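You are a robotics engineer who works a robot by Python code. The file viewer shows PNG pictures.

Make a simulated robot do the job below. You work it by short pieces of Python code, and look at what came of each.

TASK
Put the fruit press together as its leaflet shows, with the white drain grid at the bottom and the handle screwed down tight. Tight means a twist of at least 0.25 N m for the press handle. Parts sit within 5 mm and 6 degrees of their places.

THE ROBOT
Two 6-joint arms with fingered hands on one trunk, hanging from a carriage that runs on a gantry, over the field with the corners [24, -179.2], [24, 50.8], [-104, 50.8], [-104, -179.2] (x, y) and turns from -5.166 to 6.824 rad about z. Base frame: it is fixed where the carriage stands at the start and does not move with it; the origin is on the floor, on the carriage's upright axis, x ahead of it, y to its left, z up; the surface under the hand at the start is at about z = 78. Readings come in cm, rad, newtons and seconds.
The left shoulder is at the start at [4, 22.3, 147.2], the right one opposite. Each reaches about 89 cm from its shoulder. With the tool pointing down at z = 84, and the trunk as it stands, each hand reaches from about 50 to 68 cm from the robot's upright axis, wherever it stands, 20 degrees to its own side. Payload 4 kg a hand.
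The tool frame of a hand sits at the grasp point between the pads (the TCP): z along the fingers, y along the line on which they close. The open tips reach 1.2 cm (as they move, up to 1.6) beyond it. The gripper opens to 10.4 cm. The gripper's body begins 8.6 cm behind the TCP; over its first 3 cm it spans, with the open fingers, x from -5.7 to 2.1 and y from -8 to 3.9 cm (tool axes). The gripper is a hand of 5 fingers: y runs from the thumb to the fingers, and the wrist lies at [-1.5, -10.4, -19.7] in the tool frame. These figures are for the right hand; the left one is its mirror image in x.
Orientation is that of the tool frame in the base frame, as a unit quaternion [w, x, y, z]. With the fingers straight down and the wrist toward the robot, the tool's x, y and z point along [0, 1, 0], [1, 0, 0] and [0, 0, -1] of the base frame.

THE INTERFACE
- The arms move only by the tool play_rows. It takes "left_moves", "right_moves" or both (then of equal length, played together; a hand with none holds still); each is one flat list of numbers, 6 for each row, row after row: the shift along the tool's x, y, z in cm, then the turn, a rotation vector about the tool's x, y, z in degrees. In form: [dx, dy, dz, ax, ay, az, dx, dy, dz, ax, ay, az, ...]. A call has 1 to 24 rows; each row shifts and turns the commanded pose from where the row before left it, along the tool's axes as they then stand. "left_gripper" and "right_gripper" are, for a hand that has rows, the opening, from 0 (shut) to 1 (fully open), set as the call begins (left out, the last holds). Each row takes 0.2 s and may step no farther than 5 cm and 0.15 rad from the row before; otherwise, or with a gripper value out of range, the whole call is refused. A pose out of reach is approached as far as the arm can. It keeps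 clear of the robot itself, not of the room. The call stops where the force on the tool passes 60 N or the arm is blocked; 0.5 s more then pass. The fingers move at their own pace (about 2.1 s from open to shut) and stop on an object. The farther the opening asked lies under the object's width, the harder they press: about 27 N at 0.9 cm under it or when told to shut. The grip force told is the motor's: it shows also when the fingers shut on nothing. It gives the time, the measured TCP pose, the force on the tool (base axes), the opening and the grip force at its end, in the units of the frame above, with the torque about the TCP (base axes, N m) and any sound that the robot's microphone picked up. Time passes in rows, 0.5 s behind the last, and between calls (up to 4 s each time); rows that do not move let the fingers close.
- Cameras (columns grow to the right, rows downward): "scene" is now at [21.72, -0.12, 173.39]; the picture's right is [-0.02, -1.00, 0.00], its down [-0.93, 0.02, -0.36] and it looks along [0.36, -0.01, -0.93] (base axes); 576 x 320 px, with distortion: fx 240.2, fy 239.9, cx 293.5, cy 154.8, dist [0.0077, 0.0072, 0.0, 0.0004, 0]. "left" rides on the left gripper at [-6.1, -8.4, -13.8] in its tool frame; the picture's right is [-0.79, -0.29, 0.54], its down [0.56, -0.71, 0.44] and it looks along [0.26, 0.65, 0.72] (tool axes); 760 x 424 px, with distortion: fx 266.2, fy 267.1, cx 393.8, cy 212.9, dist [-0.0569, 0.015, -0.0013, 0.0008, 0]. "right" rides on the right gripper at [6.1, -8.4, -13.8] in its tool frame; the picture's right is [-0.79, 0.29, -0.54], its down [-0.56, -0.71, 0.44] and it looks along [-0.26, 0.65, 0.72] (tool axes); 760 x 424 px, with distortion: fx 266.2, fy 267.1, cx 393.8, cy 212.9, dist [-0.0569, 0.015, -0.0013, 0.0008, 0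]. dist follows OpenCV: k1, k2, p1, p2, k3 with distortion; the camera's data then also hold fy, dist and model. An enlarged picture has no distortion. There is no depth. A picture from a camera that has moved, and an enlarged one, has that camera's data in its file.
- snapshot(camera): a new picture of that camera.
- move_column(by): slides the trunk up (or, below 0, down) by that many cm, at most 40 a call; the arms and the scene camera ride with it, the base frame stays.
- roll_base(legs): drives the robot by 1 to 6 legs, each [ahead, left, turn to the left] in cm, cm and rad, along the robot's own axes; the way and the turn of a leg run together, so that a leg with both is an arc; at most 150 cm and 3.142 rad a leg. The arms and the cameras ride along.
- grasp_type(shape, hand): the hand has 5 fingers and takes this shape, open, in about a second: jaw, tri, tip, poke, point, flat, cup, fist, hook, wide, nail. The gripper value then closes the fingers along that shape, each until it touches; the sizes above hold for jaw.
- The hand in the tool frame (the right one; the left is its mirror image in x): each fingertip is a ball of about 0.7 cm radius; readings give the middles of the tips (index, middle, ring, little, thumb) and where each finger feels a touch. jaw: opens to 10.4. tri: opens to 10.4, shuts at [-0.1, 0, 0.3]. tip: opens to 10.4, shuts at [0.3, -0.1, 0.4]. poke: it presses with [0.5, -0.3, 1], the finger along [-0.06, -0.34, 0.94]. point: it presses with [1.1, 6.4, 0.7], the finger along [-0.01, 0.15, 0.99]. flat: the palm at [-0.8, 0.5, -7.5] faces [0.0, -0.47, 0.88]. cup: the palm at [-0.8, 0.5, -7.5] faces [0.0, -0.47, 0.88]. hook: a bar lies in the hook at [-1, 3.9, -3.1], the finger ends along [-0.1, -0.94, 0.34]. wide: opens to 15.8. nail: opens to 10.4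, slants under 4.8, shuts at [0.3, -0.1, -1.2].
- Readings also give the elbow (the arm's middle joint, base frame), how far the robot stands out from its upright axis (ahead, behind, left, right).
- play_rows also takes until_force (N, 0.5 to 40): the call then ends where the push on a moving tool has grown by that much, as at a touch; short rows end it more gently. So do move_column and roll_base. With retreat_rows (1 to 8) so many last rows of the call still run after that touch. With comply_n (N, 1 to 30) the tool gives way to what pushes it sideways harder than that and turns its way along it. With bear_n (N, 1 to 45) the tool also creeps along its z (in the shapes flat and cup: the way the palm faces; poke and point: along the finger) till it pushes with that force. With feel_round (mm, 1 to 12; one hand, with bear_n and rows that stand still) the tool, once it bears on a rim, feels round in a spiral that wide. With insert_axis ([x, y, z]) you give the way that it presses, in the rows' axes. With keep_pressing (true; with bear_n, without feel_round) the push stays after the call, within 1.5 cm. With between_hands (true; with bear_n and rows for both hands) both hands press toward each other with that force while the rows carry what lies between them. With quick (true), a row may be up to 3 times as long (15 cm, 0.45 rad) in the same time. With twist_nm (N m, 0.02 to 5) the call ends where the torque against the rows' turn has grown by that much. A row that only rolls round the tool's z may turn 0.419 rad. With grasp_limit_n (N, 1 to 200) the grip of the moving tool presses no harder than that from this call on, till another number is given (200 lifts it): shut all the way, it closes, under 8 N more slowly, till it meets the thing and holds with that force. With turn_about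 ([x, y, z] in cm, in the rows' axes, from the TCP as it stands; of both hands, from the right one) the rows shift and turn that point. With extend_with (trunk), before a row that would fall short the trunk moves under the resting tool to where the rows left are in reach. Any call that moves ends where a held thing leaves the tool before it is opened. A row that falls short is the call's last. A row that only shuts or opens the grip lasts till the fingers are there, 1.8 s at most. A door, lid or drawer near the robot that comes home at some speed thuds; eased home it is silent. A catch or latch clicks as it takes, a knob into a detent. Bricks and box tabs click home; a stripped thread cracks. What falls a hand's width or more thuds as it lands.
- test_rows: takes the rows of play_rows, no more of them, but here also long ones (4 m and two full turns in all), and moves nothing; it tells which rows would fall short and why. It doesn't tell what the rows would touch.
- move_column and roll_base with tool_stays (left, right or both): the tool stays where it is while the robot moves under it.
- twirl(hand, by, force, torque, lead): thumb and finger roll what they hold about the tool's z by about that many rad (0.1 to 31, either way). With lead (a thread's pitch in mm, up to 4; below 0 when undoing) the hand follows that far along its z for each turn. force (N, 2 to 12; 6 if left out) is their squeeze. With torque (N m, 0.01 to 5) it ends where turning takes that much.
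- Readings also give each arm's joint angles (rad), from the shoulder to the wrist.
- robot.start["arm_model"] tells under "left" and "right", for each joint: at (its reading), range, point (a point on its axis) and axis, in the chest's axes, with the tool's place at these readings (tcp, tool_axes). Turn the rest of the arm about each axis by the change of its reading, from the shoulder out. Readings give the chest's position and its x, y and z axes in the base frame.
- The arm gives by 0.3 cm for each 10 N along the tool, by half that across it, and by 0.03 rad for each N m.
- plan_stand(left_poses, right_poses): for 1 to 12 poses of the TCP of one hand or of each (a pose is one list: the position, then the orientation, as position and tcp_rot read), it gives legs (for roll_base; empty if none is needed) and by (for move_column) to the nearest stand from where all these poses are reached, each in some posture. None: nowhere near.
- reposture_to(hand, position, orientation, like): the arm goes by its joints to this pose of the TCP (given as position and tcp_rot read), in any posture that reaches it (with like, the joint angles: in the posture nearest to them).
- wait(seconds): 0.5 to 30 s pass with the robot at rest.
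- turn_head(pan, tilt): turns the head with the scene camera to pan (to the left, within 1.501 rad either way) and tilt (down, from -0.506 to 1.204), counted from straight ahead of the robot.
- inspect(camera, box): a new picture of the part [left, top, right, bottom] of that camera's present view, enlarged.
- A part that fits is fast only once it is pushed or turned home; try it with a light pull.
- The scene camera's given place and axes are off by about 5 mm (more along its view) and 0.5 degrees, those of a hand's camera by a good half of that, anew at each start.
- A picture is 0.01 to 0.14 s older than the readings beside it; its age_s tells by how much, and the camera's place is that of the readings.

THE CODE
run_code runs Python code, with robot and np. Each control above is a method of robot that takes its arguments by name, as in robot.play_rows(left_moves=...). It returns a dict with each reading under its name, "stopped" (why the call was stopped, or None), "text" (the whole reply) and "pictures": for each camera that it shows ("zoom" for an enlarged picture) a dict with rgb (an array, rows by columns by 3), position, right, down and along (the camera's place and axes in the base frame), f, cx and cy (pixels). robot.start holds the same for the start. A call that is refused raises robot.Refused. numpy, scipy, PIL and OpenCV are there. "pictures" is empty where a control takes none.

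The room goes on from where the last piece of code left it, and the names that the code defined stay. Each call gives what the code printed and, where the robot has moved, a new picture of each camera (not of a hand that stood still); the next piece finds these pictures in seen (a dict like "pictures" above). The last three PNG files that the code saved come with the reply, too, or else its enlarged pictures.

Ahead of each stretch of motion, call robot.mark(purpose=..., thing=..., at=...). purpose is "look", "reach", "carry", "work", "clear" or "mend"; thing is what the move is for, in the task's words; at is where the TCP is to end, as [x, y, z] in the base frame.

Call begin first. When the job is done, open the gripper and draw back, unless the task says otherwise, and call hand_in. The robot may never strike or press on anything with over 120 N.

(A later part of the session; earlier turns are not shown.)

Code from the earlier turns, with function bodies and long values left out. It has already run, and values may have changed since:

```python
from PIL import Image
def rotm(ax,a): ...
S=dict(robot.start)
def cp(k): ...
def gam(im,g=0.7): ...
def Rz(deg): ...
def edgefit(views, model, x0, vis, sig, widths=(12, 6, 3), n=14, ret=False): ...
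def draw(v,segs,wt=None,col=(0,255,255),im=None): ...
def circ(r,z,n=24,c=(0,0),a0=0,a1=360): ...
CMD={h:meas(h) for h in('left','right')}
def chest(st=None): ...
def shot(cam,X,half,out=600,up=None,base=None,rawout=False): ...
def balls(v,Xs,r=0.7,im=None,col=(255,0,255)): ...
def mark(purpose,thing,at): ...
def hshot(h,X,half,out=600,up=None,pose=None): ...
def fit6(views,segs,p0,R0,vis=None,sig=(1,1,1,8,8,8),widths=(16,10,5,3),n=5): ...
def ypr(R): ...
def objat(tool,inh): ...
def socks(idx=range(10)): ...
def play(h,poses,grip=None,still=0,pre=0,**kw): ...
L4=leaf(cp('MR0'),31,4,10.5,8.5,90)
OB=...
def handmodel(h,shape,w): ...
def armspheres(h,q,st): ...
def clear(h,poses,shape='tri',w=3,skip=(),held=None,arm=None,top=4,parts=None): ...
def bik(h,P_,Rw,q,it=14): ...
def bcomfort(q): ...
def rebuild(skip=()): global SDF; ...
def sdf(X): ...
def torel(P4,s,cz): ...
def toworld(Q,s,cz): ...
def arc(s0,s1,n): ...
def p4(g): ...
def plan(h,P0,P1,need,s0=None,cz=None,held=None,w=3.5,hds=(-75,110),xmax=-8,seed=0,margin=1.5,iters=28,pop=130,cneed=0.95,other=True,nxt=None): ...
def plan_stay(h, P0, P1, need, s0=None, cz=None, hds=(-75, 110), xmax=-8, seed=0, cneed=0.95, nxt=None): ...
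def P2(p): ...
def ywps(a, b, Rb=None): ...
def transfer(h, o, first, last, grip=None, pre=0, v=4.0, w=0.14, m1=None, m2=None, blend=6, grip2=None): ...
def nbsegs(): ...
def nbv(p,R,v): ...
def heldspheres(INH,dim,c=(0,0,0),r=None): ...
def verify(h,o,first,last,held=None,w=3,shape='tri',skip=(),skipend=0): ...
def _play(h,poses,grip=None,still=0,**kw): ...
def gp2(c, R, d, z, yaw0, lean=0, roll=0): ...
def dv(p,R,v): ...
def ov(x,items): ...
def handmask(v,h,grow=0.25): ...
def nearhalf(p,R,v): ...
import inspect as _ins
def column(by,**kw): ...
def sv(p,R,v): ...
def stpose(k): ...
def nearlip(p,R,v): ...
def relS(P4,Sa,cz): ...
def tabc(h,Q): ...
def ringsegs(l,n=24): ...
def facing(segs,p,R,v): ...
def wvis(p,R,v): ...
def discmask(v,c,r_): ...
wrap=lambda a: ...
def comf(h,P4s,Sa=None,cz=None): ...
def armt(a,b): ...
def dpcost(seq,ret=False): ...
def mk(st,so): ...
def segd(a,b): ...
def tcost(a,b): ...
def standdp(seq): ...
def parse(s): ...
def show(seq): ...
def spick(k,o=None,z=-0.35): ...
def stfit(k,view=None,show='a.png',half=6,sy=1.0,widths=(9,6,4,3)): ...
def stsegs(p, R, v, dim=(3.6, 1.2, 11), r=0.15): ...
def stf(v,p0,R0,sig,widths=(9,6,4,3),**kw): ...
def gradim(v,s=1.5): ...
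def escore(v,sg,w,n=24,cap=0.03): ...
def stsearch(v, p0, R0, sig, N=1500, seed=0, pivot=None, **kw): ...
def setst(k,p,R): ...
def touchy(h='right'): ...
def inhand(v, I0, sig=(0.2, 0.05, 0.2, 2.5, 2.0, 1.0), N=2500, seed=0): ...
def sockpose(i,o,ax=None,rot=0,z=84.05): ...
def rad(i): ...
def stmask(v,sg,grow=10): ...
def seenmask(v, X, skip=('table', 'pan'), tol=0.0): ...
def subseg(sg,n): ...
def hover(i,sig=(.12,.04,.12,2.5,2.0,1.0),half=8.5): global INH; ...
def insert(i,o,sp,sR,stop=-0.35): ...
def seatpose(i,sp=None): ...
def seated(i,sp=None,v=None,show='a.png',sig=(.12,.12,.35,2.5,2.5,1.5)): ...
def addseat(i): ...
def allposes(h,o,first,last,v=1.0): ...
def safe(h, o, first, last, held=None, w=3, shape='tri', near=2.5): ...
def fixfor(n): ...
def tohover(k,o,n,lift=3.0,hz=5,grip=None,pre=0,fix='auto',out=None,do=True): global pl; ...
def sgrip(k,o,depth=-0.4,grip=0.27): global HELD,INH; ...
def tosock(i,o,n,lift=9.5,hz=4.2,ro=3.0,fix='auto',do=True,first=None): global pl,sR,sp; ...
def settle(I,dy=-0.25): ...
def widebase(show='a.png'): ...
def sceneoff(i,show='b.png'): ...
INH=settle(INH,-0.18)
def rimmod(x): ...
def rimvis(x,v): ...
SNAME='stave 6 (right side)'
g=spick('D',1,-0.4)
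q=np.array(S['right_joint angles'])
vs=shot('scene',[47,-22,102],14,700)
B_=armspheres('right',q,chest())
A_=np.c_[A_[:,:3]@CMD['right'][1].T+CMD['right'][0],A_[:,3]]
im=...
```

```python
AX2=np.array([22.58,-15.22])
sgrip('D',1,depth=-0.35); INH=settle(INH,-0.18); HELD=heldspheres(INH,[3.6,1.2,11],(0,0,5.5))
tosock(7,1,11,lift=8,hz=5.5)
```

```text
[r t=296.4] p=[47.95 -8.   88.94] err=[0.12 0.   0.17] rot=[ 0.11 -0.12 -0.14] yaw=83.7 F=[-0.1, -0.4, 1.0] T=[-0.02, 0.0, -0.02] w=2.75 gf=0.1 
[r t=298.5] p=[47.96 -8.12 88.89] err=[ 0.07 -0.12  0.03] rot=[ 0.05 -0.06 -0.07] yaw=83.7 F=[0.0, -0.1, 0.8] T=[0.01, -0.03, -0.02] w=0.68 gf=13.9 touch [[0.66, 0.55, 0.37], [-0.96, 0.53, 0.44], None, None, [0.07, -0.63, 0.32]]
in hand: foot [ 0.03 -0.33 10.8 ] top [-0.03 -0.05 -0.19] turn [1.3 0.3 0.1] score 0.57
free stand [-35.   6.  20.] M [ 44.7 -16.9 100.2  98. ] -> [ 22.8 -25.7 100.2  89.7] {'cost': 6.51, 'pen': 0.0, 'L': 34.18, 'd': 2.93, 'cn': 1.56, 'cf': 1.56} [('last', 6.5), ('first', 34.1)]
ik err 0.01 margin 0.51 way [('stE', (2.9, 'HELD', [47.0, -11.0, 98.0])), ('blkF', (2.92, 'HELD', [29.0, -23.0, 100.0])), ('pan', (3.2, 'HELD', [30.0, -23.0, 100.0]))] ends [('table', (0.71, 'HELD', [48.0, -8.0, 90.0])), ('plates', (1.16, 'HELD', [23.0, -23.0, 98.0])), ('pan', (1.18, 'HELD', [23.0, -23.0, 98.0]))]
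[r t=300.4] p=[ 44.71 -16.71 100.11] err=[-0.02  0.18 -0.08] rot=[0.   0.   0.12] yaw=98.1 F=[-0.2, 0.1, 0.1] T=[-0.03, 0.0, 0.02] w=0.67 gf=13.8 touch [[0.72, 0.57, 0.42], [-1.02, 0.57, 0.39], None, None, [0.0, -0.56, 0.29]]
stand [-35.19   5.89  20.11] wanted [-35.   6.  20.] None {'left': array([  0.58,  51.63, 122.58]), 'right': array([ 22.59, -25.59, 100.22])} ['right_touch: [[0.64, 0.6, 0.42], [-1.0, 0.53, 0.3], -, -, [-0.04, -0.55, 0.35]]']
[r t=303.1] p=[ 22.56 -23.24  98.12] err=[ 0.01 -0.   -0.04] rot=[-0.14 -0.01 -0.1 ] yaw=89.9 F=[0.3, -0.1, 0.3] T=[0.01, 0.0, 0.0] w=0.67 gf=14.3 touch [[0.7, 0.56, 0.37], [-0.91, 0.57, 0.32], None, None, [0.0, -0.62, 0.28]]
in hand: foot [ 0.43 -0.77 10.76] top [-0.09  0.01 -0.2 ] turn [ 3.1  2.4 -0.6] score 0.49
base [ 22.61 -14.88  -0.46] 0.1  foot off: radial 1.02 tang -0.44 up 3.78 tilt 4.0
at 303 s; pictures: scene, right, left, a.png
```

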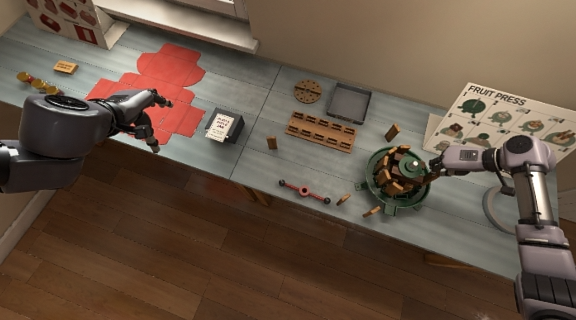

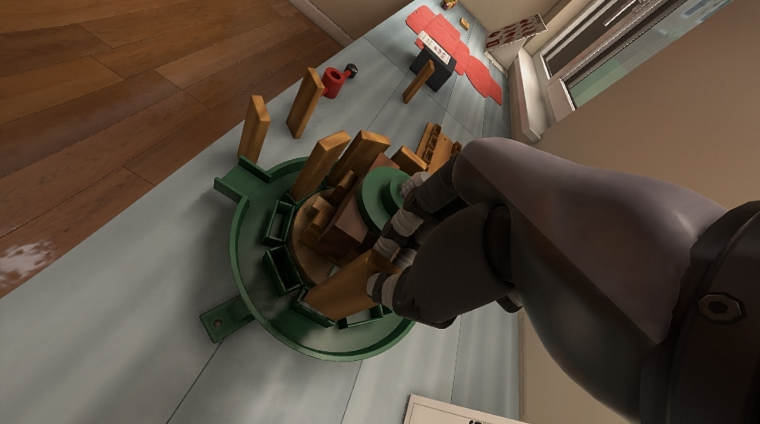

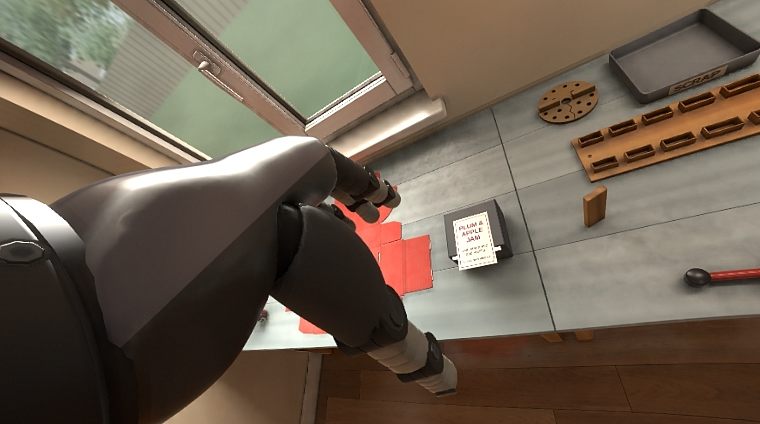

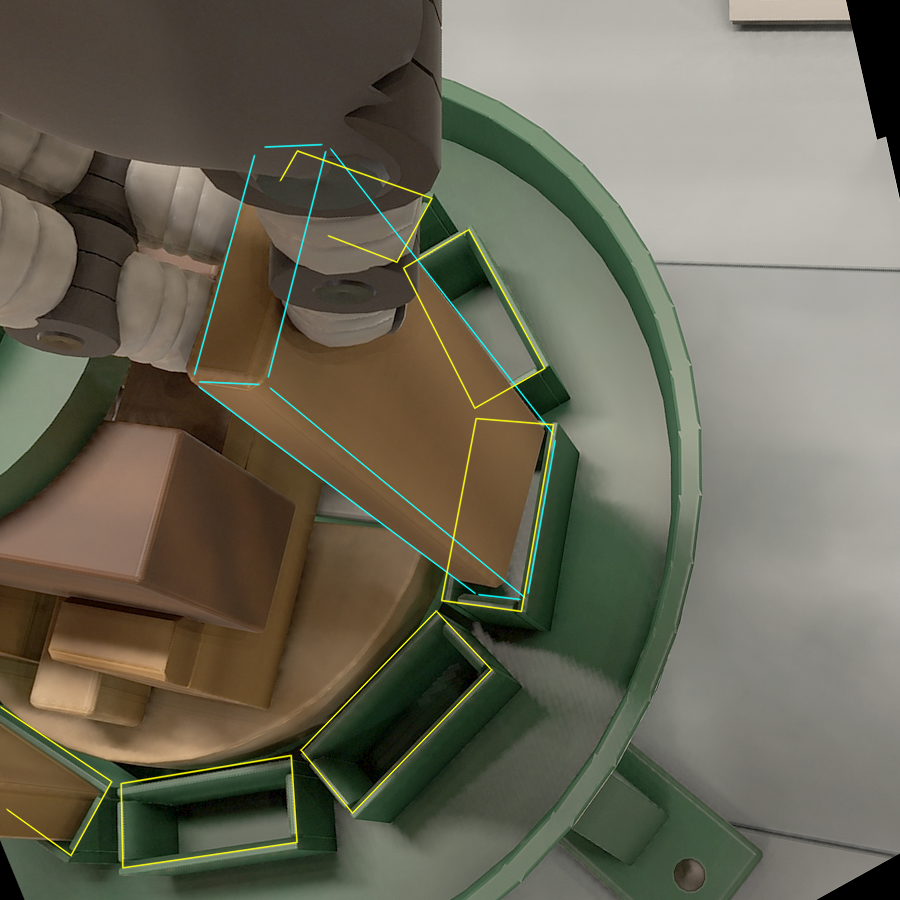

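```python
RIM=np.vstack([circ(12.03,86.0,48,np.zeros(2)),circ(11.54,86.0,48,np.zeros(2))]); a_=np.degrees(np.arctan2(RIM.mean(1)[:,1],RIM.mean(1)[:,0])); RIM=RIM[np.abs(wrap(a_-180))>14]
def nomINH(I,x=None):
    # usual hanging pose: keeps width offset, depth and sense
    s=np.sign(I[1][0,0]); R=np.diag([s,-s,-1.]); top=I[0]+11*I[1][:,2]; R=rotm([1,0,0],0.016)@R
    t=np.array([top[0],touchy(),top[2]]); return t-11*R[:,2],R
def hover(i,sig=(.1,.04,.1,0.7,0.6,0.7),half=10.5):
    global INH
    o=objat(CMD['right'],INH); v=hshot('right',o[0]+[0,0,2.0]-1.5*rad(i),half,1000); v['mask']&=handmask(v,'right')
    INH,sg=inhand(v,nomINH(INH),sig); vb=dict(v); vb['mask']=v['mask']&stmask(v,sg)
    SK_=np.vstack([subseg(socks(),2),RIM]); SK_=SK_[seenmask(v,SK_.mean(1)+np.r_[AX2,0.05])]
    sp,sR=fit6([vb],SK_,np.r_[AX2,0],np.eye(3),sig=(1,1,.1,.001,.001,.3),widths=(12,8,5,3))
    o=objat(CMD['right'],INH); tg=sp+sR@(7.95*rad(i)+[0,0,84.05]); d=o[0]-tg
    print('base',sp.round(2),ypr(sR)[0].round(2),' foot off: radial %.2f tang %.2f up %.2f'%(d@rad(i),np.cross(rad(i),d)[2],d[2]),'tilt',np.degrees(np.arccos(o[1][2,2])).round(1))
    Image.fromarray(gam(draw(v,SK_@sR.T+sp,col=(255,255,0),im=draw(v,sg)),.6)).save('a.png'); return sp,sR
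sp,sR=hover(7)
```

```text
in hand: foot [ 0.04 -0.25 10.78] top [-0.02 -0.02 -0.22] turn [0.3 0.3 0.1] score 0.42
base [ 22.42 -15.34  -0.16] -0.39  foot off: radial 0.04 tang 0.21 up 3.47 tilt 0.3
at 303 s; pictures: a.png
```

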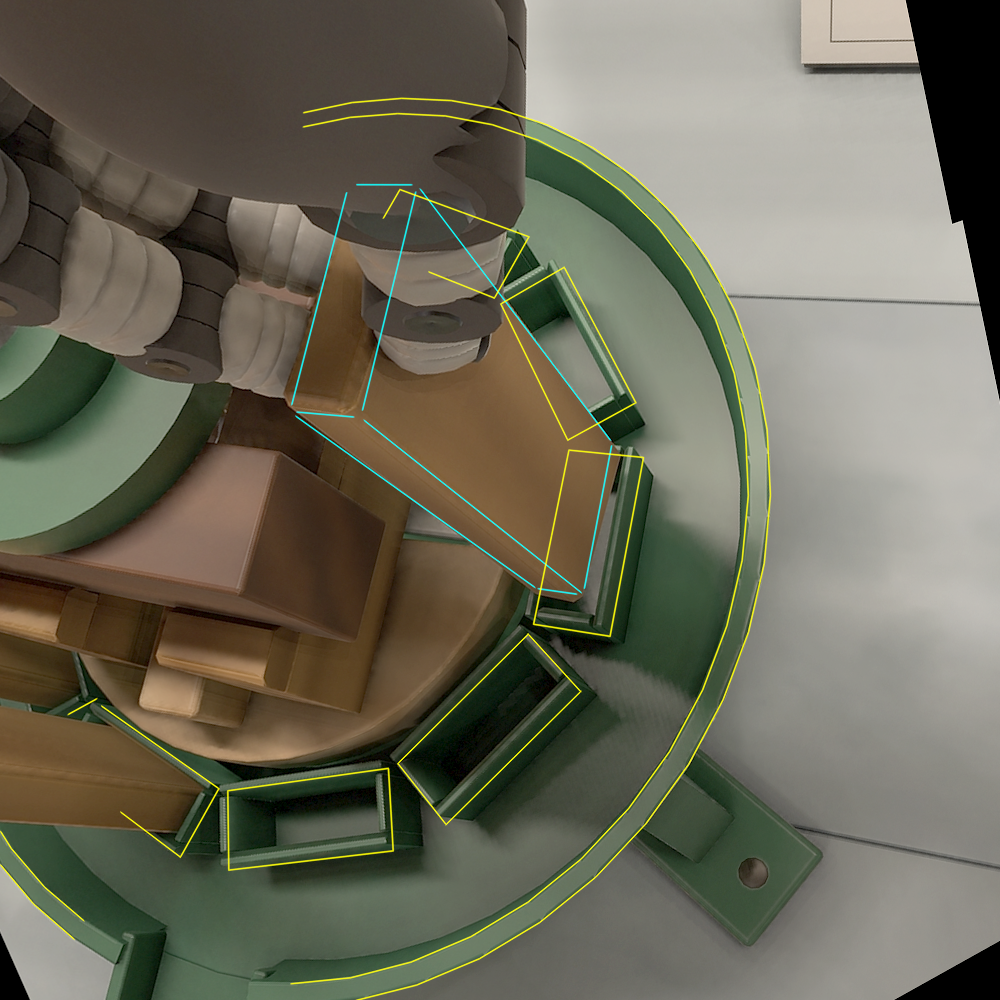

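```python
o=objat(CMD['right'],INH); v=hshot('right',np.r_[AX2,86]+[-1,-2,0],13,1300); v['mask']&=handmask(v,'right')&stmask(v,stsegs(o[0],o[1],v)[0]@o[1].T+o[0])
SK0=subseg(socks(),2); SK0=SK0[seenmask(v,SK0.mean(1)+np.r_[AX2,0.05])]
okr=seenmask(v,RIM.mean(1)+np.r_[AX2,0.05]); R0_=RIM[okr]; outer=np.linalg.norm(R0_[:,0,:2],axis=1)>11.8
def mod(x):
    r_=R0_.copy(); r_[...,2]=x[4]; r_[outer,:,:2]*=x[5]/12.03; r_[~outer,:,:2]*=x[6]/11.54
    return np.vstack([SK0,r_])@Rz(x[3]).T+x[:3]
x=edgefit([v],mod,np.array([22.52,-15.05,-0.1,0,85.6,12.03,11.54]),lambda x,v:np.r_[np.ones(len(SK0))*1.5,np.ones(len(R0_))],np.array([.5,.5,.15,.3,.5,.15,.15]),(8,5,4,3),4); print(x)
Image.fromarray(gam(draw(v,mod(x),col=(255,255,0)),.6)[150:1200,300:1250]).save('a.png'); print(o[0])
```

```text
[ 22.507 -15.097  -0.03    0.238  85.48   12.2    11.7  ]
[ 22.579 -23.326  87.354]
at 303 s; pictures: a.png
```

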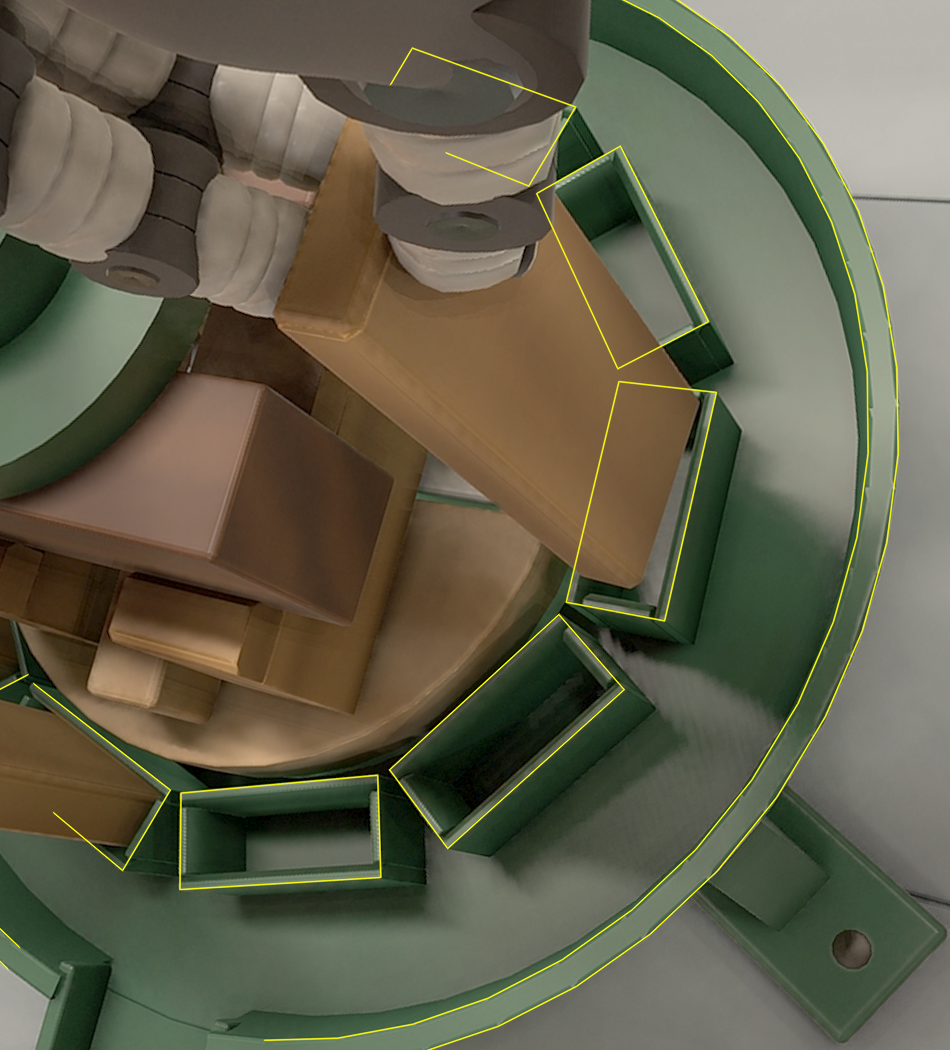

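```python
RIM=np.vstack([circ(12.2,85.52,48,np.zeros(2)),circ(11.7,85.52,48,np.zeros(2))]); a_=np.degrees(np.arctan2(RIM.mean(1)[:,1],RIM.mean(1)[:,0])); RIM=RIM[np.abs(wrap(a_-180))>14]
AX2=np.array([22.54,-15.14])
tS,r=insert(7,1,np.array([22.51,-15.09,0.0]),np.eye(3))
v=hshot('right',seatpose(7)[0]+[0,0,4],7,500); Image.fromarray(gam(v['rgb'],.6)).save('a.png')
```

```text
[r t=305.3] p=[ 22.45 -22.98  94.86] err=[-0.05  0.04  0.38] rot=[0.04 0.06 0.23] yaw=90.3 F=[0.3, 0.1, 1.3] T=[0.03, -0.03, 0.06] w=0.66 gf=14.1 STOP: STOP  7 (right hand): the force on the tool changed by as much as was asked touch [[0.74, 0.53, 0.28], [-1.05, 0.5, 0.42], None, None, [0.03, -0.58, 0.34]]
foot [ 22.45 -22.99  84.08] target [ 22.51 -23.04  84.05]
at 305 s; pictures: scene, right, a.png
```

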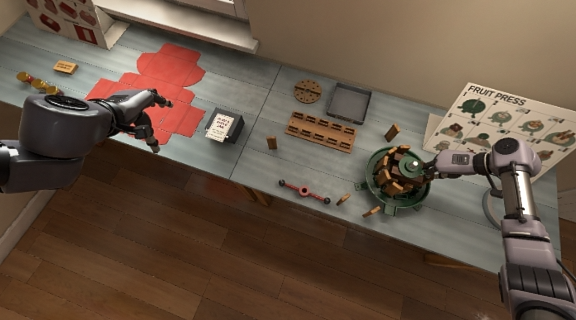

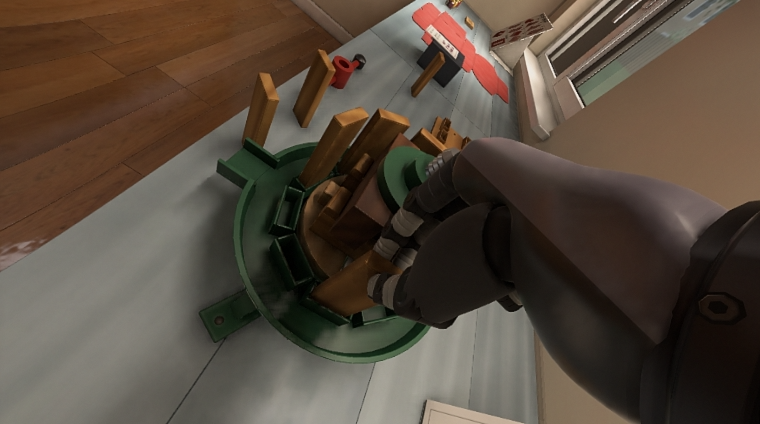

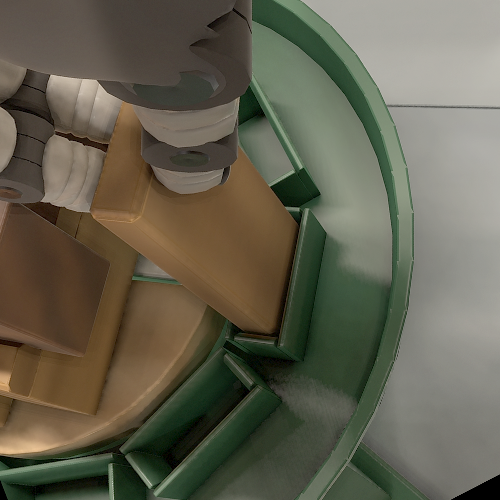

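```python
addseat(7); SNAME='stave 7 (right side)'
tohover('J',1,12,lift=3.2,grip=0.17,pre=2,hz=5.5)
seated(7,None,v=shot('scene',seatpose(7)[0]+[0,0,6],8,500),show='b.png')
```

```text
stay stand [-35.2   5.9  20.1] M [ 18.  -19.5  98.2  80.2] -> [ 18.  -19.5  98.2  80.2] {'cost': 4.92, 'pen': 0.0, 'L': 21.44, 'd': 1.5, 'cn': 1.76, 'cf': 1.71} []
ik err 0.00 margin 0.38 way [('washer', (1.28, 'middle', [18.0, -20.0, 98.0])), ('s162', (1.28, 'middle', [12.0, -14.0, 97.0])), ('rod', (1.41, 'folded', [17.0, -19.0, 98.0]))] ends [('s270', (0.14, 'thumb', [22.0, -23.0, 96.0])), ('blkN', (0.57, 'index', [22.0, -23.0, 96.0])), ('blkF', (0.62, 'middle', [22.0, -23.0, 96.0]))]
[r t=308.8] p=[ 6.35 -8.85 94.35] err=[0.12 0.22 0.1 ] rot=[-0.11  0.04 -0.29] yaw=49.0 F=[-0.1, 0.2, 0.5] T=[0.04, 0.01, 0.04] w=1.78 gf=0.0 
stave J [ 6.26 -9.12 78.12] 139.66 was [  6.34  -9.16 139.33  89.15] 0.82
socket 270 top: radial -0.03 tang 0.09 z 94.87 tilt 0.5 0.8
at 309 s; pictures: scene, right, a.png, b.png
```

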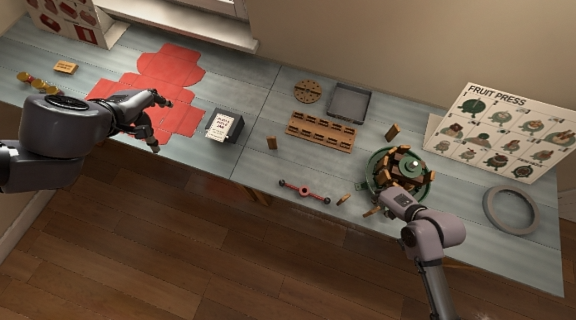

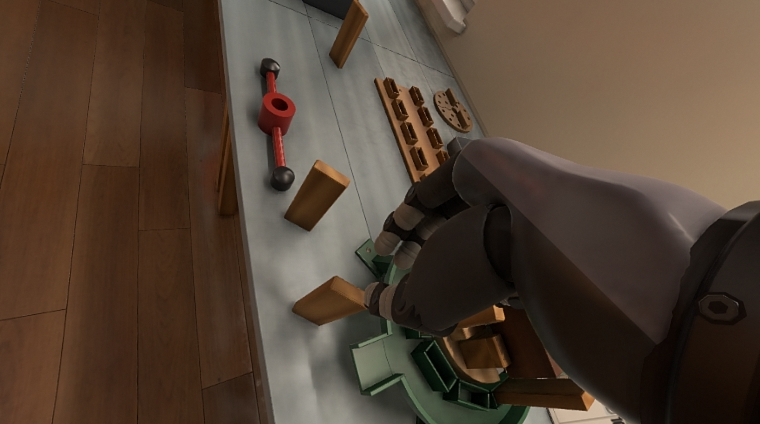

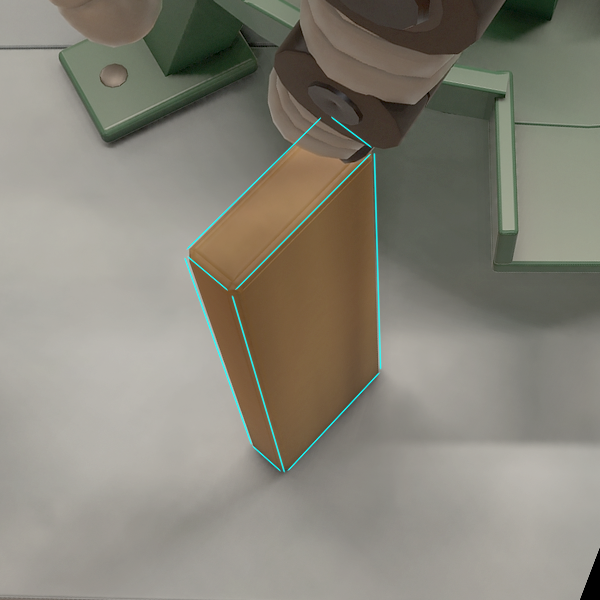

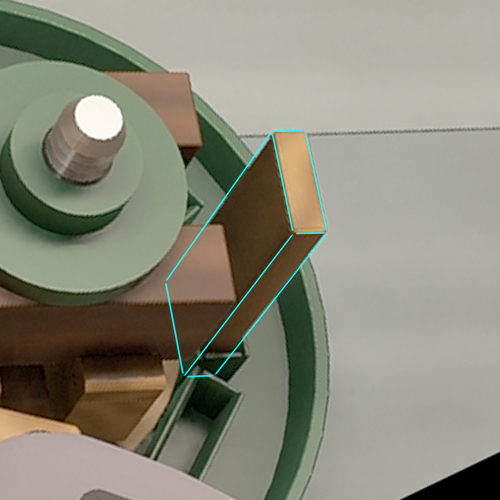

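```python
print(clear('right',[spick('J',1,-0.27)],'tri',2.8,skip=('stJ',),arm=(chest(),np.array(S['right_joint angles']))))
sgrip('J',1,depth=-0.27); INH=nomINH(INH); HELD=heldspheres(INH,[3.6,1.2,11],(0,0,5.5))
tosock(6,1,13,lift=10,hz=4.0)
```

```text
[('s162', (2.83, 'folded', 0)), ('spout', (3.59, 'thumb', 0)), ('pan', (3.92, 'middle', 0)), ('s126', (3.99, 'folded', 0))]
[r t=310.2] p=[ 6.2  -9.22 88.86] err=[ 0.05 -0.19  0.01] rot=[-0.22  0.08 -0.16] yaw=49.5 F=[0.4, 0.6, -0.4] T=[0.05, 0.02, -0.01] w=2.63 gf=0.0 
[r t=311.5] p=[ 6.19 -9.24 88.85] err=[ 0.02 -0.12 -0.01] rot=[-0.18  0.19 -0.08] yaw=49.5 F=[-0.8, -0.5, -0.9] T=[0.0, 0.0, 0.01] w=0.71 gf=13.4 touch [[0.77, 0.7, 0.43], [-0.9, 0.51, 0.4], None, None, [-0.1, -0.61, 0.3]]
in hand: foot [ 0.01 -0.   10.79] top [-0.01 -0.02 -0.21] turn [0.2 0.1 0.3] score 0.58
stay stand [-35.2   5.9  20.1] M [ 16.  -23.9  98.9  53.8] -> [ 16.  -23.9  98.9  53.8] {'cost': 3.26, 'pen': 0.0, 'L': 17.83, 'd': 1.88, 'cn': 0.91, 'cf': 0.9} []
ik err 0.01 margin 0.31 way [('pan', (1.86, 'HELD', [16.0, -23.0, 99.0])), ('spout', (2.06, 'HELD', [8.0, -12.0, 99.0])), ('s162', (2.52, 'HELD', [11.0, -16.0, 99.0]))] ends [('table', (0.74, 'HELD', [6.0, -9.0, 90.0])), ('blkN', (0.91, 'HELD', [18.0, -22.0, 98.0])), ('plates', (1.09, 'HELD', [18.0, -22.0, 98.0]))]
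[r t=314.0] p=[ 17.79 -21.44  98.06] err=[-0.01  0.2  -0.08] rot=[0.06 0.04 0.11] yaw=54.1 F=[0.9, 0.2, -0.1] T=[0.02, -0.01, 0.02] w=0.55 gf=14.0 touch [[0.64, 0.71, 0.36], [-0.99, 0.52, 0.44], None, None, [-0.06, -0.65, 0.31]]
in hand: foot [ 0.04 -0.21 10.77] top [ 0.02 -0.01 -0.22] turn [0.2 0.1 0.4] score 0.42
base [ 22.53 -15.11  -0.02] 0.14  foot off: radial 0.08 tang -0.12 up 3.29 tilt 0.2
at 314 s; pictures: scene, right, a.png
```

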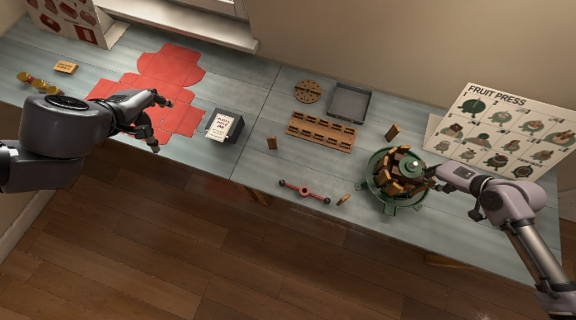

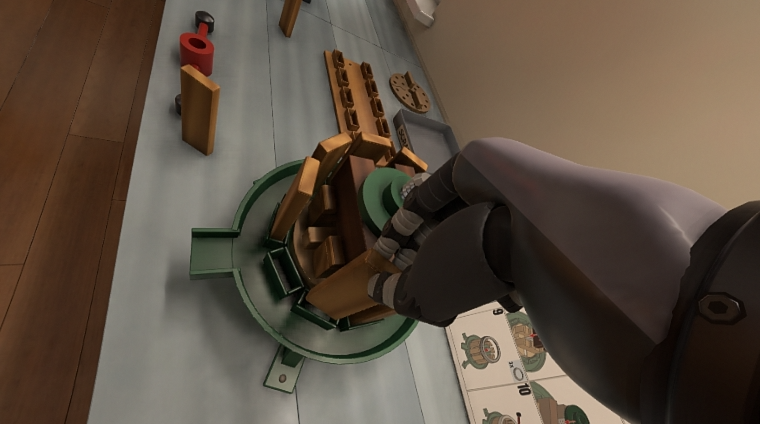

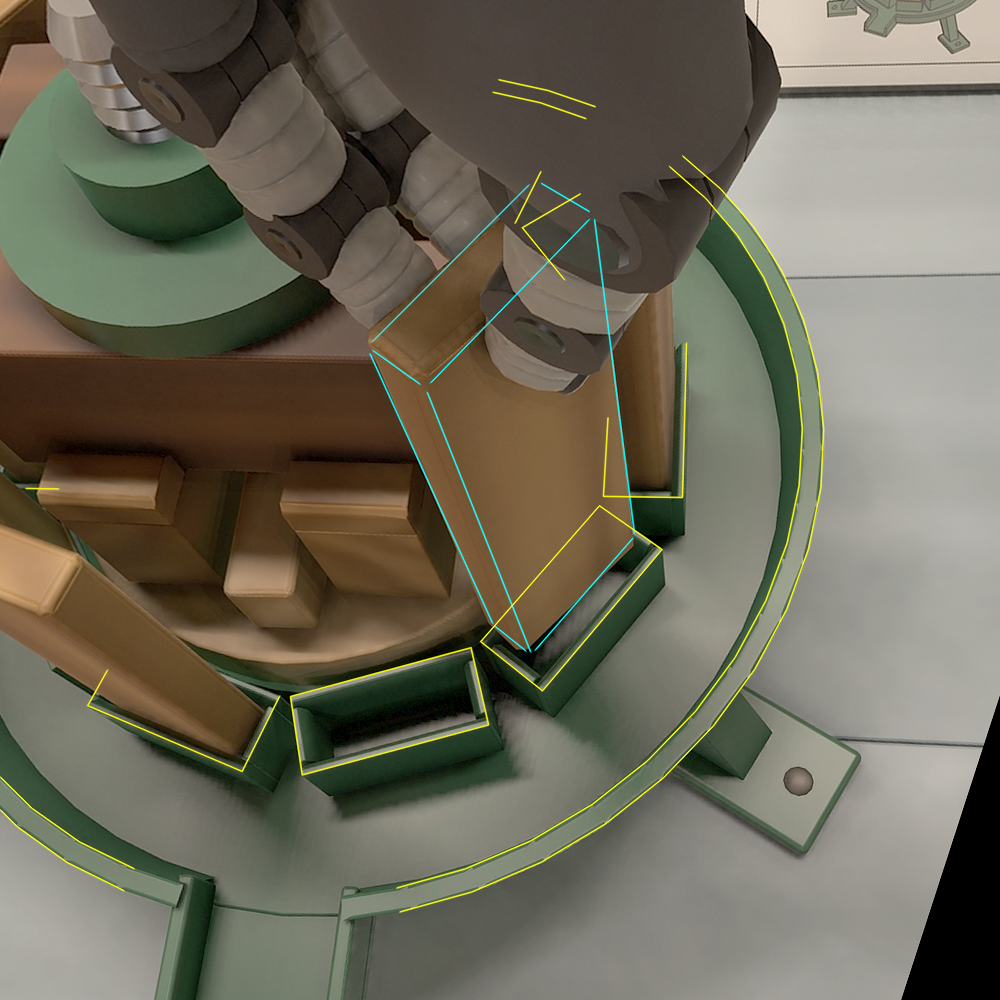

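```python
tS,r=insert(6,1,sp,sR,stop=0.95)
v=hshot('right',seatpose(6)[0]+[0,0,4],7,500); Image.fromarray(gam(v['rgb'],.6)).save('a.png')
```

```text
[r t=315.5] p=[ 17.91 -21.56  95.71] err=[ 0.01 -0.01 -0.06] rot=[ 0.05 -0.37  0.09] yaw=54.6 F=[-0.2, -0.2, 0.5] T=[0.02, 0.0, 0.07] w=0.55 gf=14.1 touch [[0.66, 0.57, 0.33], [-0.98, 0.56, 0.4], None, None, [-0.15, -0.54, 0.32]]
foot [ 17.96 -21.55  84.93] target [ 17.88 -21.55  84.04]
at 315 s; pictures: scene, right, a.png
```

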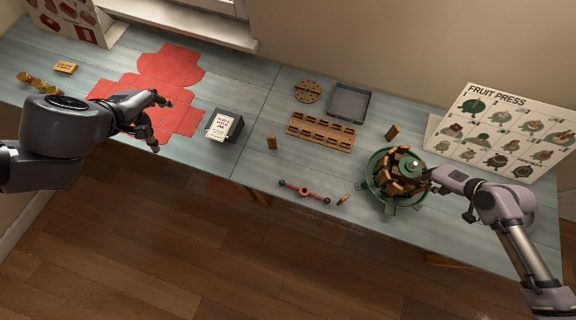

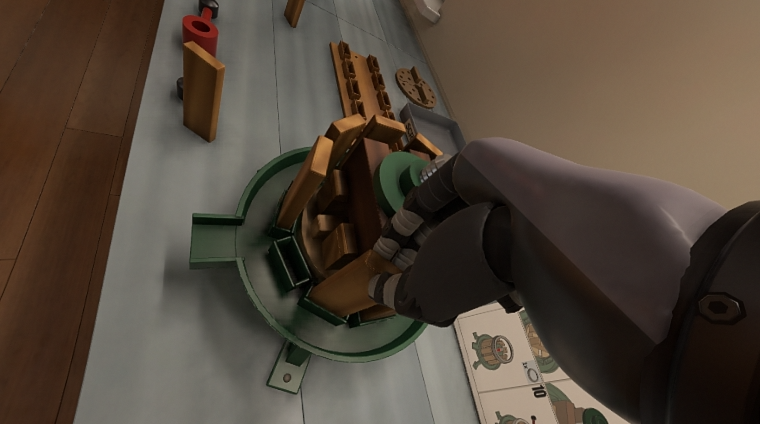

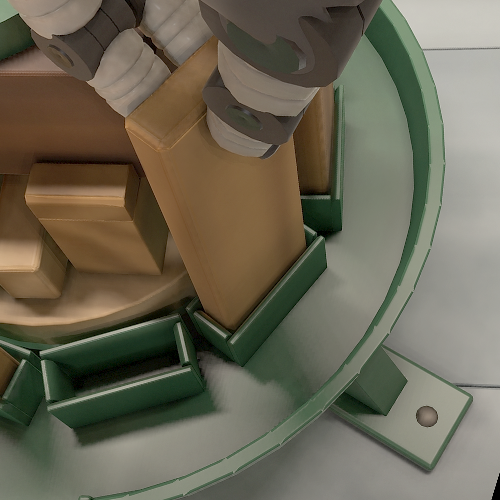

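```python
addseat(6); SNAME='stave 8 (right side)'
tohover('I',1,14,lift=2.6,grip=0.17,pre=3,hz=5.5)
seated(6,None,v=shot('scene',seatpose(6)[0]+[0,0,6],8,500),show='b.png')
```

```text
stay stand [-35.2   5.9  20.1] M [ 7.4  1.4 96.8 54.6] -> [ 7.4  1.4 96.8 54.6] {'cost': 4.28, 'pen': 0.0, 'L': 25.66, 'd': 1.62, 'cn': 1.16, 'cf': 1.16} []
ik err 0.00 margin 0.30 way [('s162', (1.47, 'middle', [13.0, -11.0, 98.0])), ('washer', (1.53, 'middle', [16.0, -18.0, 98.0])), ('s126', (1.84, 'middle', [13.0, -10.0, 98.0]))] ends [('s234', (0.72, 'thumb', [18.0, -21.0, 97.0])), ('blkN', (0.89, 'index', [18.0, -21.0, 97.0])), ('washer', (1.52, 'index', [18.0, -21.0, 97.0]))]
[r t=319.3] p=[ 7.16  1.91 94.19] err=[-0.06  0.19 -0.06] rot=[-0.14 -0.07  0.16] yaw=55.0 F=[-0.8, 0.0, -0.5] T=[-0.01, -0.02, 0.02] w=1.92 gf=0.0 
stave I [ 7.34  1.68 78.13] 145.44 was [  7.35   1.63 144.82  89.15] 0.8
socket 234 top: radial -0.11 tang 0.06 z 95.12 tilt 0.5 0.8
at 319 s; pictures: scene, right, a.png, b.png
```

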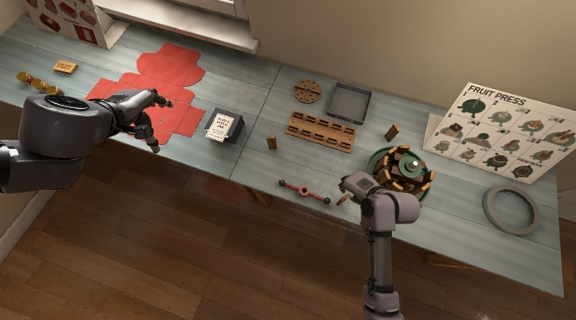

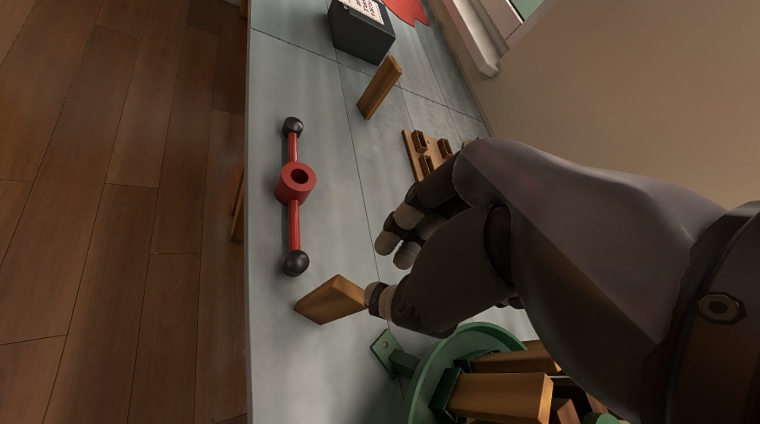

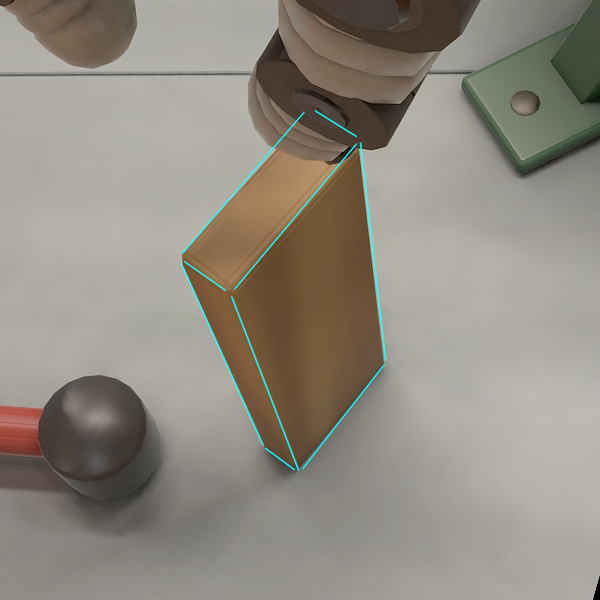

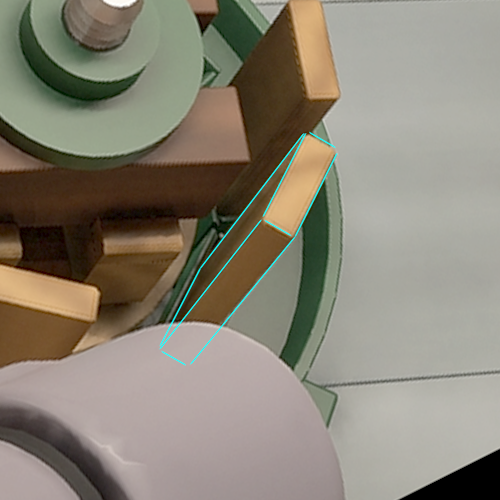

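```python
VH1=hshot('right',[6.4,16.2,80],12,1200); Image.fromarray(gam(VH1['rgb'],.6)).resize((900,900)).save('b.png')
sgrip('I',1,depth=-0.4); INH=nomINH(INH); HELD=heldspheres(INH,[3.6,1.2,11],(0,0,5.5))
tosock(5,1,15,lift=8,hz=4.0,ro=3.5)
```

```text
[r t=320.8] p=[ 7.12  1.75 88.88] err=[-0.09 -0.01  0.15] rot=[0.   0.   0.01] yaw=55.4 F=[0.2, 0.2, 1.0] T=[-0.01, 0.01, 0.04] w=2.83 gf=0.0 
[r t=322.3] p=[ 7.12  1.75 88.87] err=[-0.05 -0.01  0.06] rot=[0. 0. 0.] yaw=55.4 F=[1.3, -0.2, 0.6] T=[0.0, -0.01, 0.0] w=0.66 gf=14.1 touch [[0.69, 0.49, 0.36], [-1.02, 0.31, 0.44], None, None, [0.0, -0.79, 0.29]]
in hand: foot [-0.07  0.02 10.71] top [-0.09 -0.2  -0.29] turn [-1.1  0.1  0.1] score 0.56
stay stand [-35.2   5.9  20.1] M [ 10.2 -12.3  98.9  25.7] -> [ 10.2 -12.3  98.9  25.7] {'cost': 4.82, 'pen': 0.0, 'L': 20.97, 'd': 1.88, 'cn': 1.87, 'cf': 1.17} []
ik err 0.00 margin 0.30 way [('pan', (1.76, 'HELD', [12.0, -18.0, 99.0])), ('spout', (2.03, 'HELD', [10.0, -11.0, 99.0])), ('s162', (2.33, 'HELD', [11.0, -13.0, 99.0]))] ends [('table', (0.8, 'HELD', [7.0, 2.0, 90.0])), ('s162', (1.1, 'HELD', [15.0, -17.0, 98.0])), ('plates', (1.1, 'HELD', [15.0, -17.0, 98.0]))]
[r t=325.1] p=[ 15.04 -17.65  98.06] err=[-0.01 -0.17 -0.  ] rot=[ 0.35 -0.01 -0.18] yaw=17.8 F=[0.3, -0.4, -0.4] T=[0.01, 0.0, 0.01] w=0.65 gf=13.5 touch [[0.75, 0.51, 0.38], [-1.02, 0.43, 0.39], None, None, [0.02, -0.77, 0.33]]
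in hand: foot [ 0.1  -0.32 10.73] top [-0.02 -0.14 -0.27] turn [0.  0.6 0.2] score 0.46
base [ 22.74 -15.07  -0.08] -0.01  foot off: radial 0.28 tang -0.13 up 3.36 tilt 0.8
at 325 s; pictures: scene, right, b.png, a.png
```

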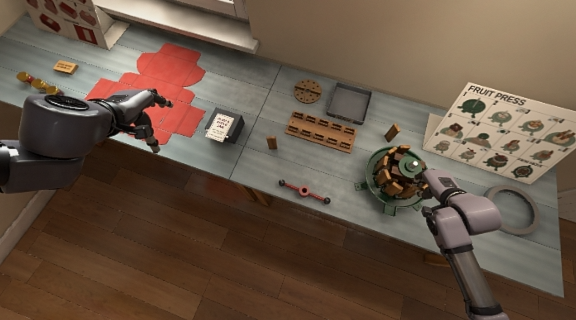

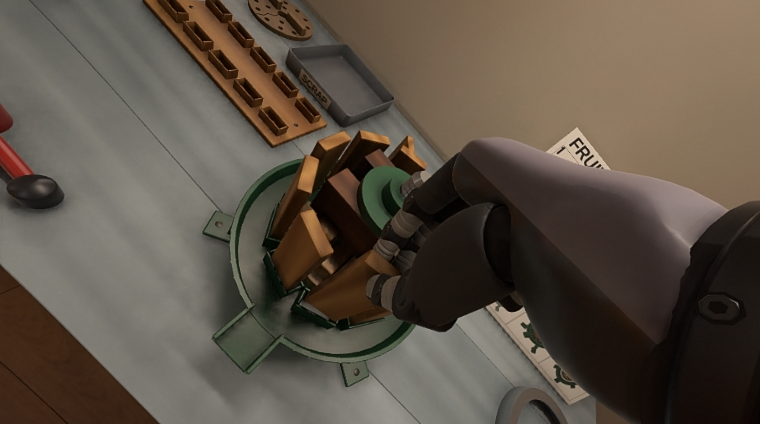

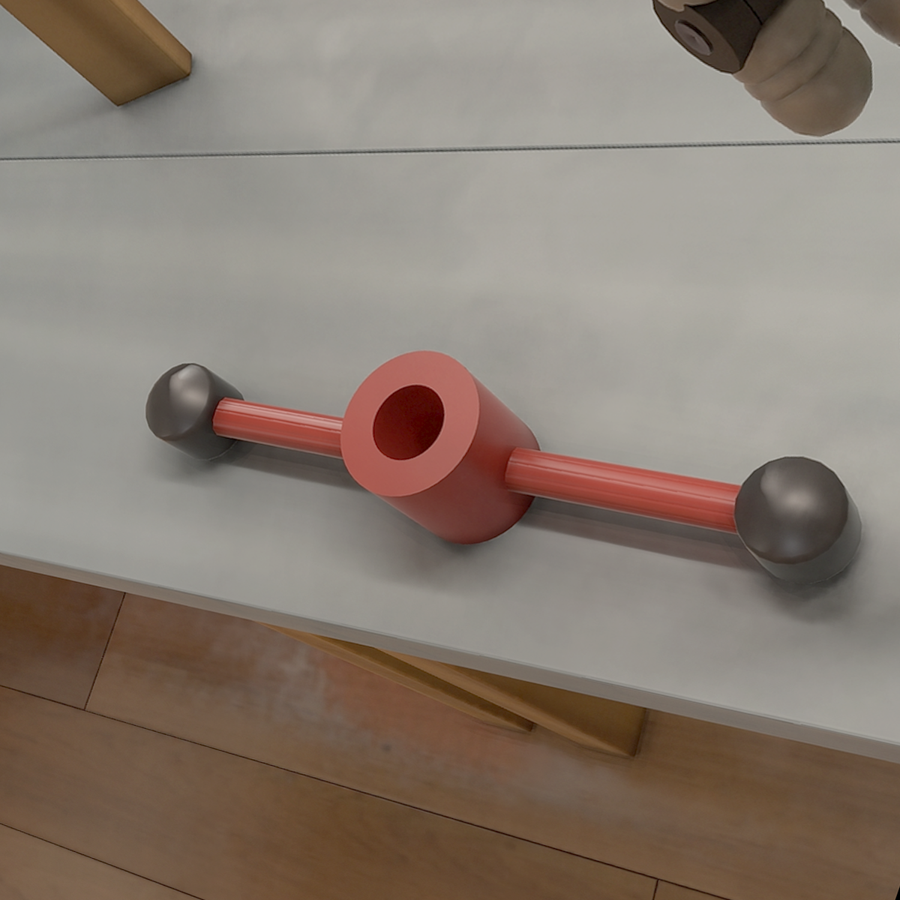

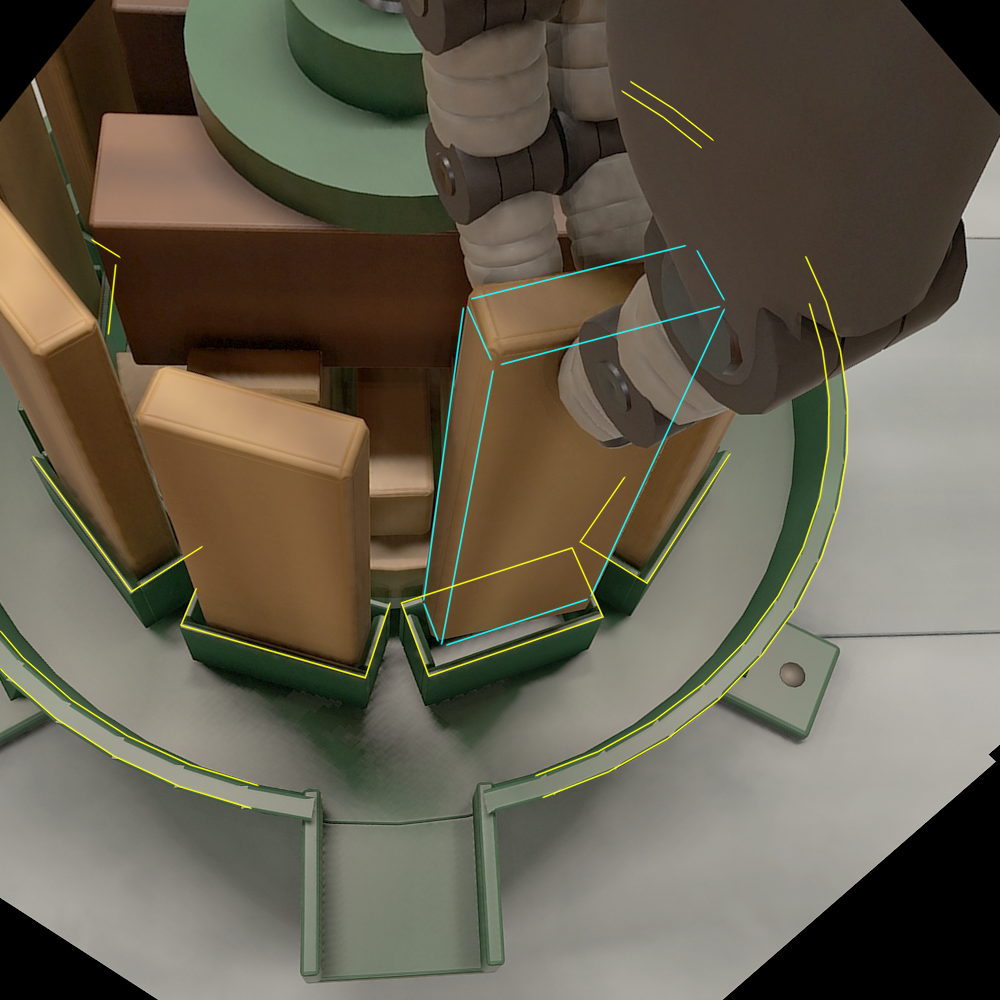

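```python
tS,r=insert(5,1,sp*[1,1,0]-[0.03,0,0],sR)
v=hshot('right',seatpose(5)[0]+[0,0,4],7,500); Image.fromarray(gam(v['rgb'],.6)).save('a.png')
```

```text
[r t=326.6] p=[ 15.32 -17.39  96.53] err=[0.04 0.07 2.1 ] rot=[ 0.22 -0.17  0.18] yaw=18.4 F=[-0.5, -0.4, -0.3] T=[-0.02, 0.04, 0.03] w=0.61 gf=14.1 STOP: STOP  5 (right hand): the force on the tool changed by as much as was asked touch [[0.59, 0.51, 0.37], [-0.96, 0.39, 0.39], None, None, [-0.03, -0.77, 0.33]]
foot [ 15.22 -17.41  85.79] target [ 15.15 -17.52  84.05]
at 327 s; pictures: scene, right, a.png
```

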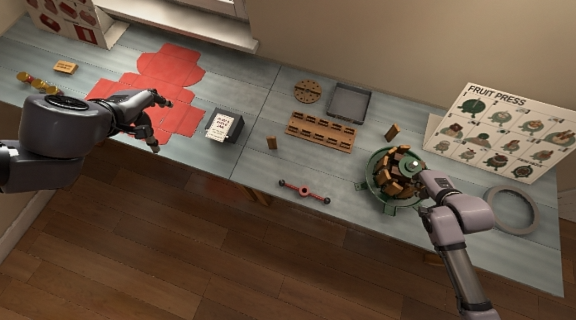

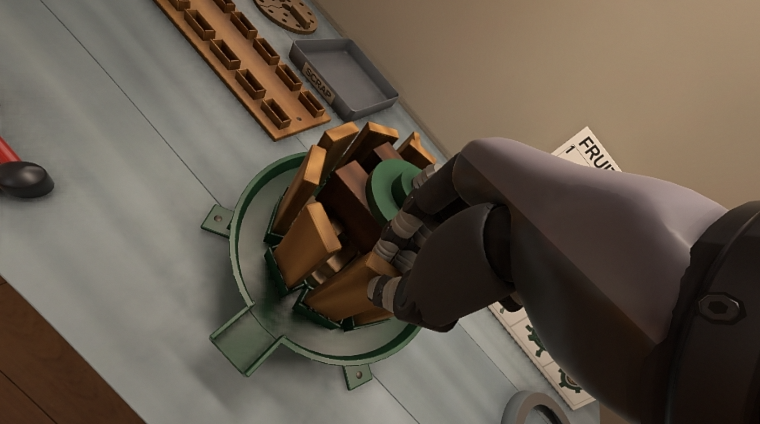

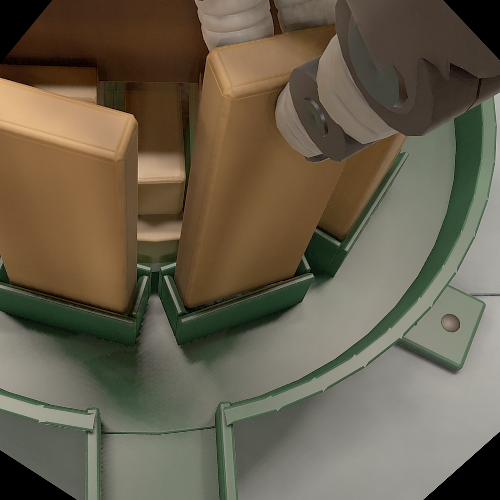

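```python
sp,sR=hover(5,half=7)
```

```text
in hand: foot [ 0.   -0.32 10.73] top [-0.05 -0.15 -0.27] turn [-0.   0.3  0.4] score 0.51
base [ 22.72 -14.98   0.03] 0.25  foot off: radial -0.07 tang 0.05 up 1.72 tilt 0.3
at 327 s; pictures: a.png
```

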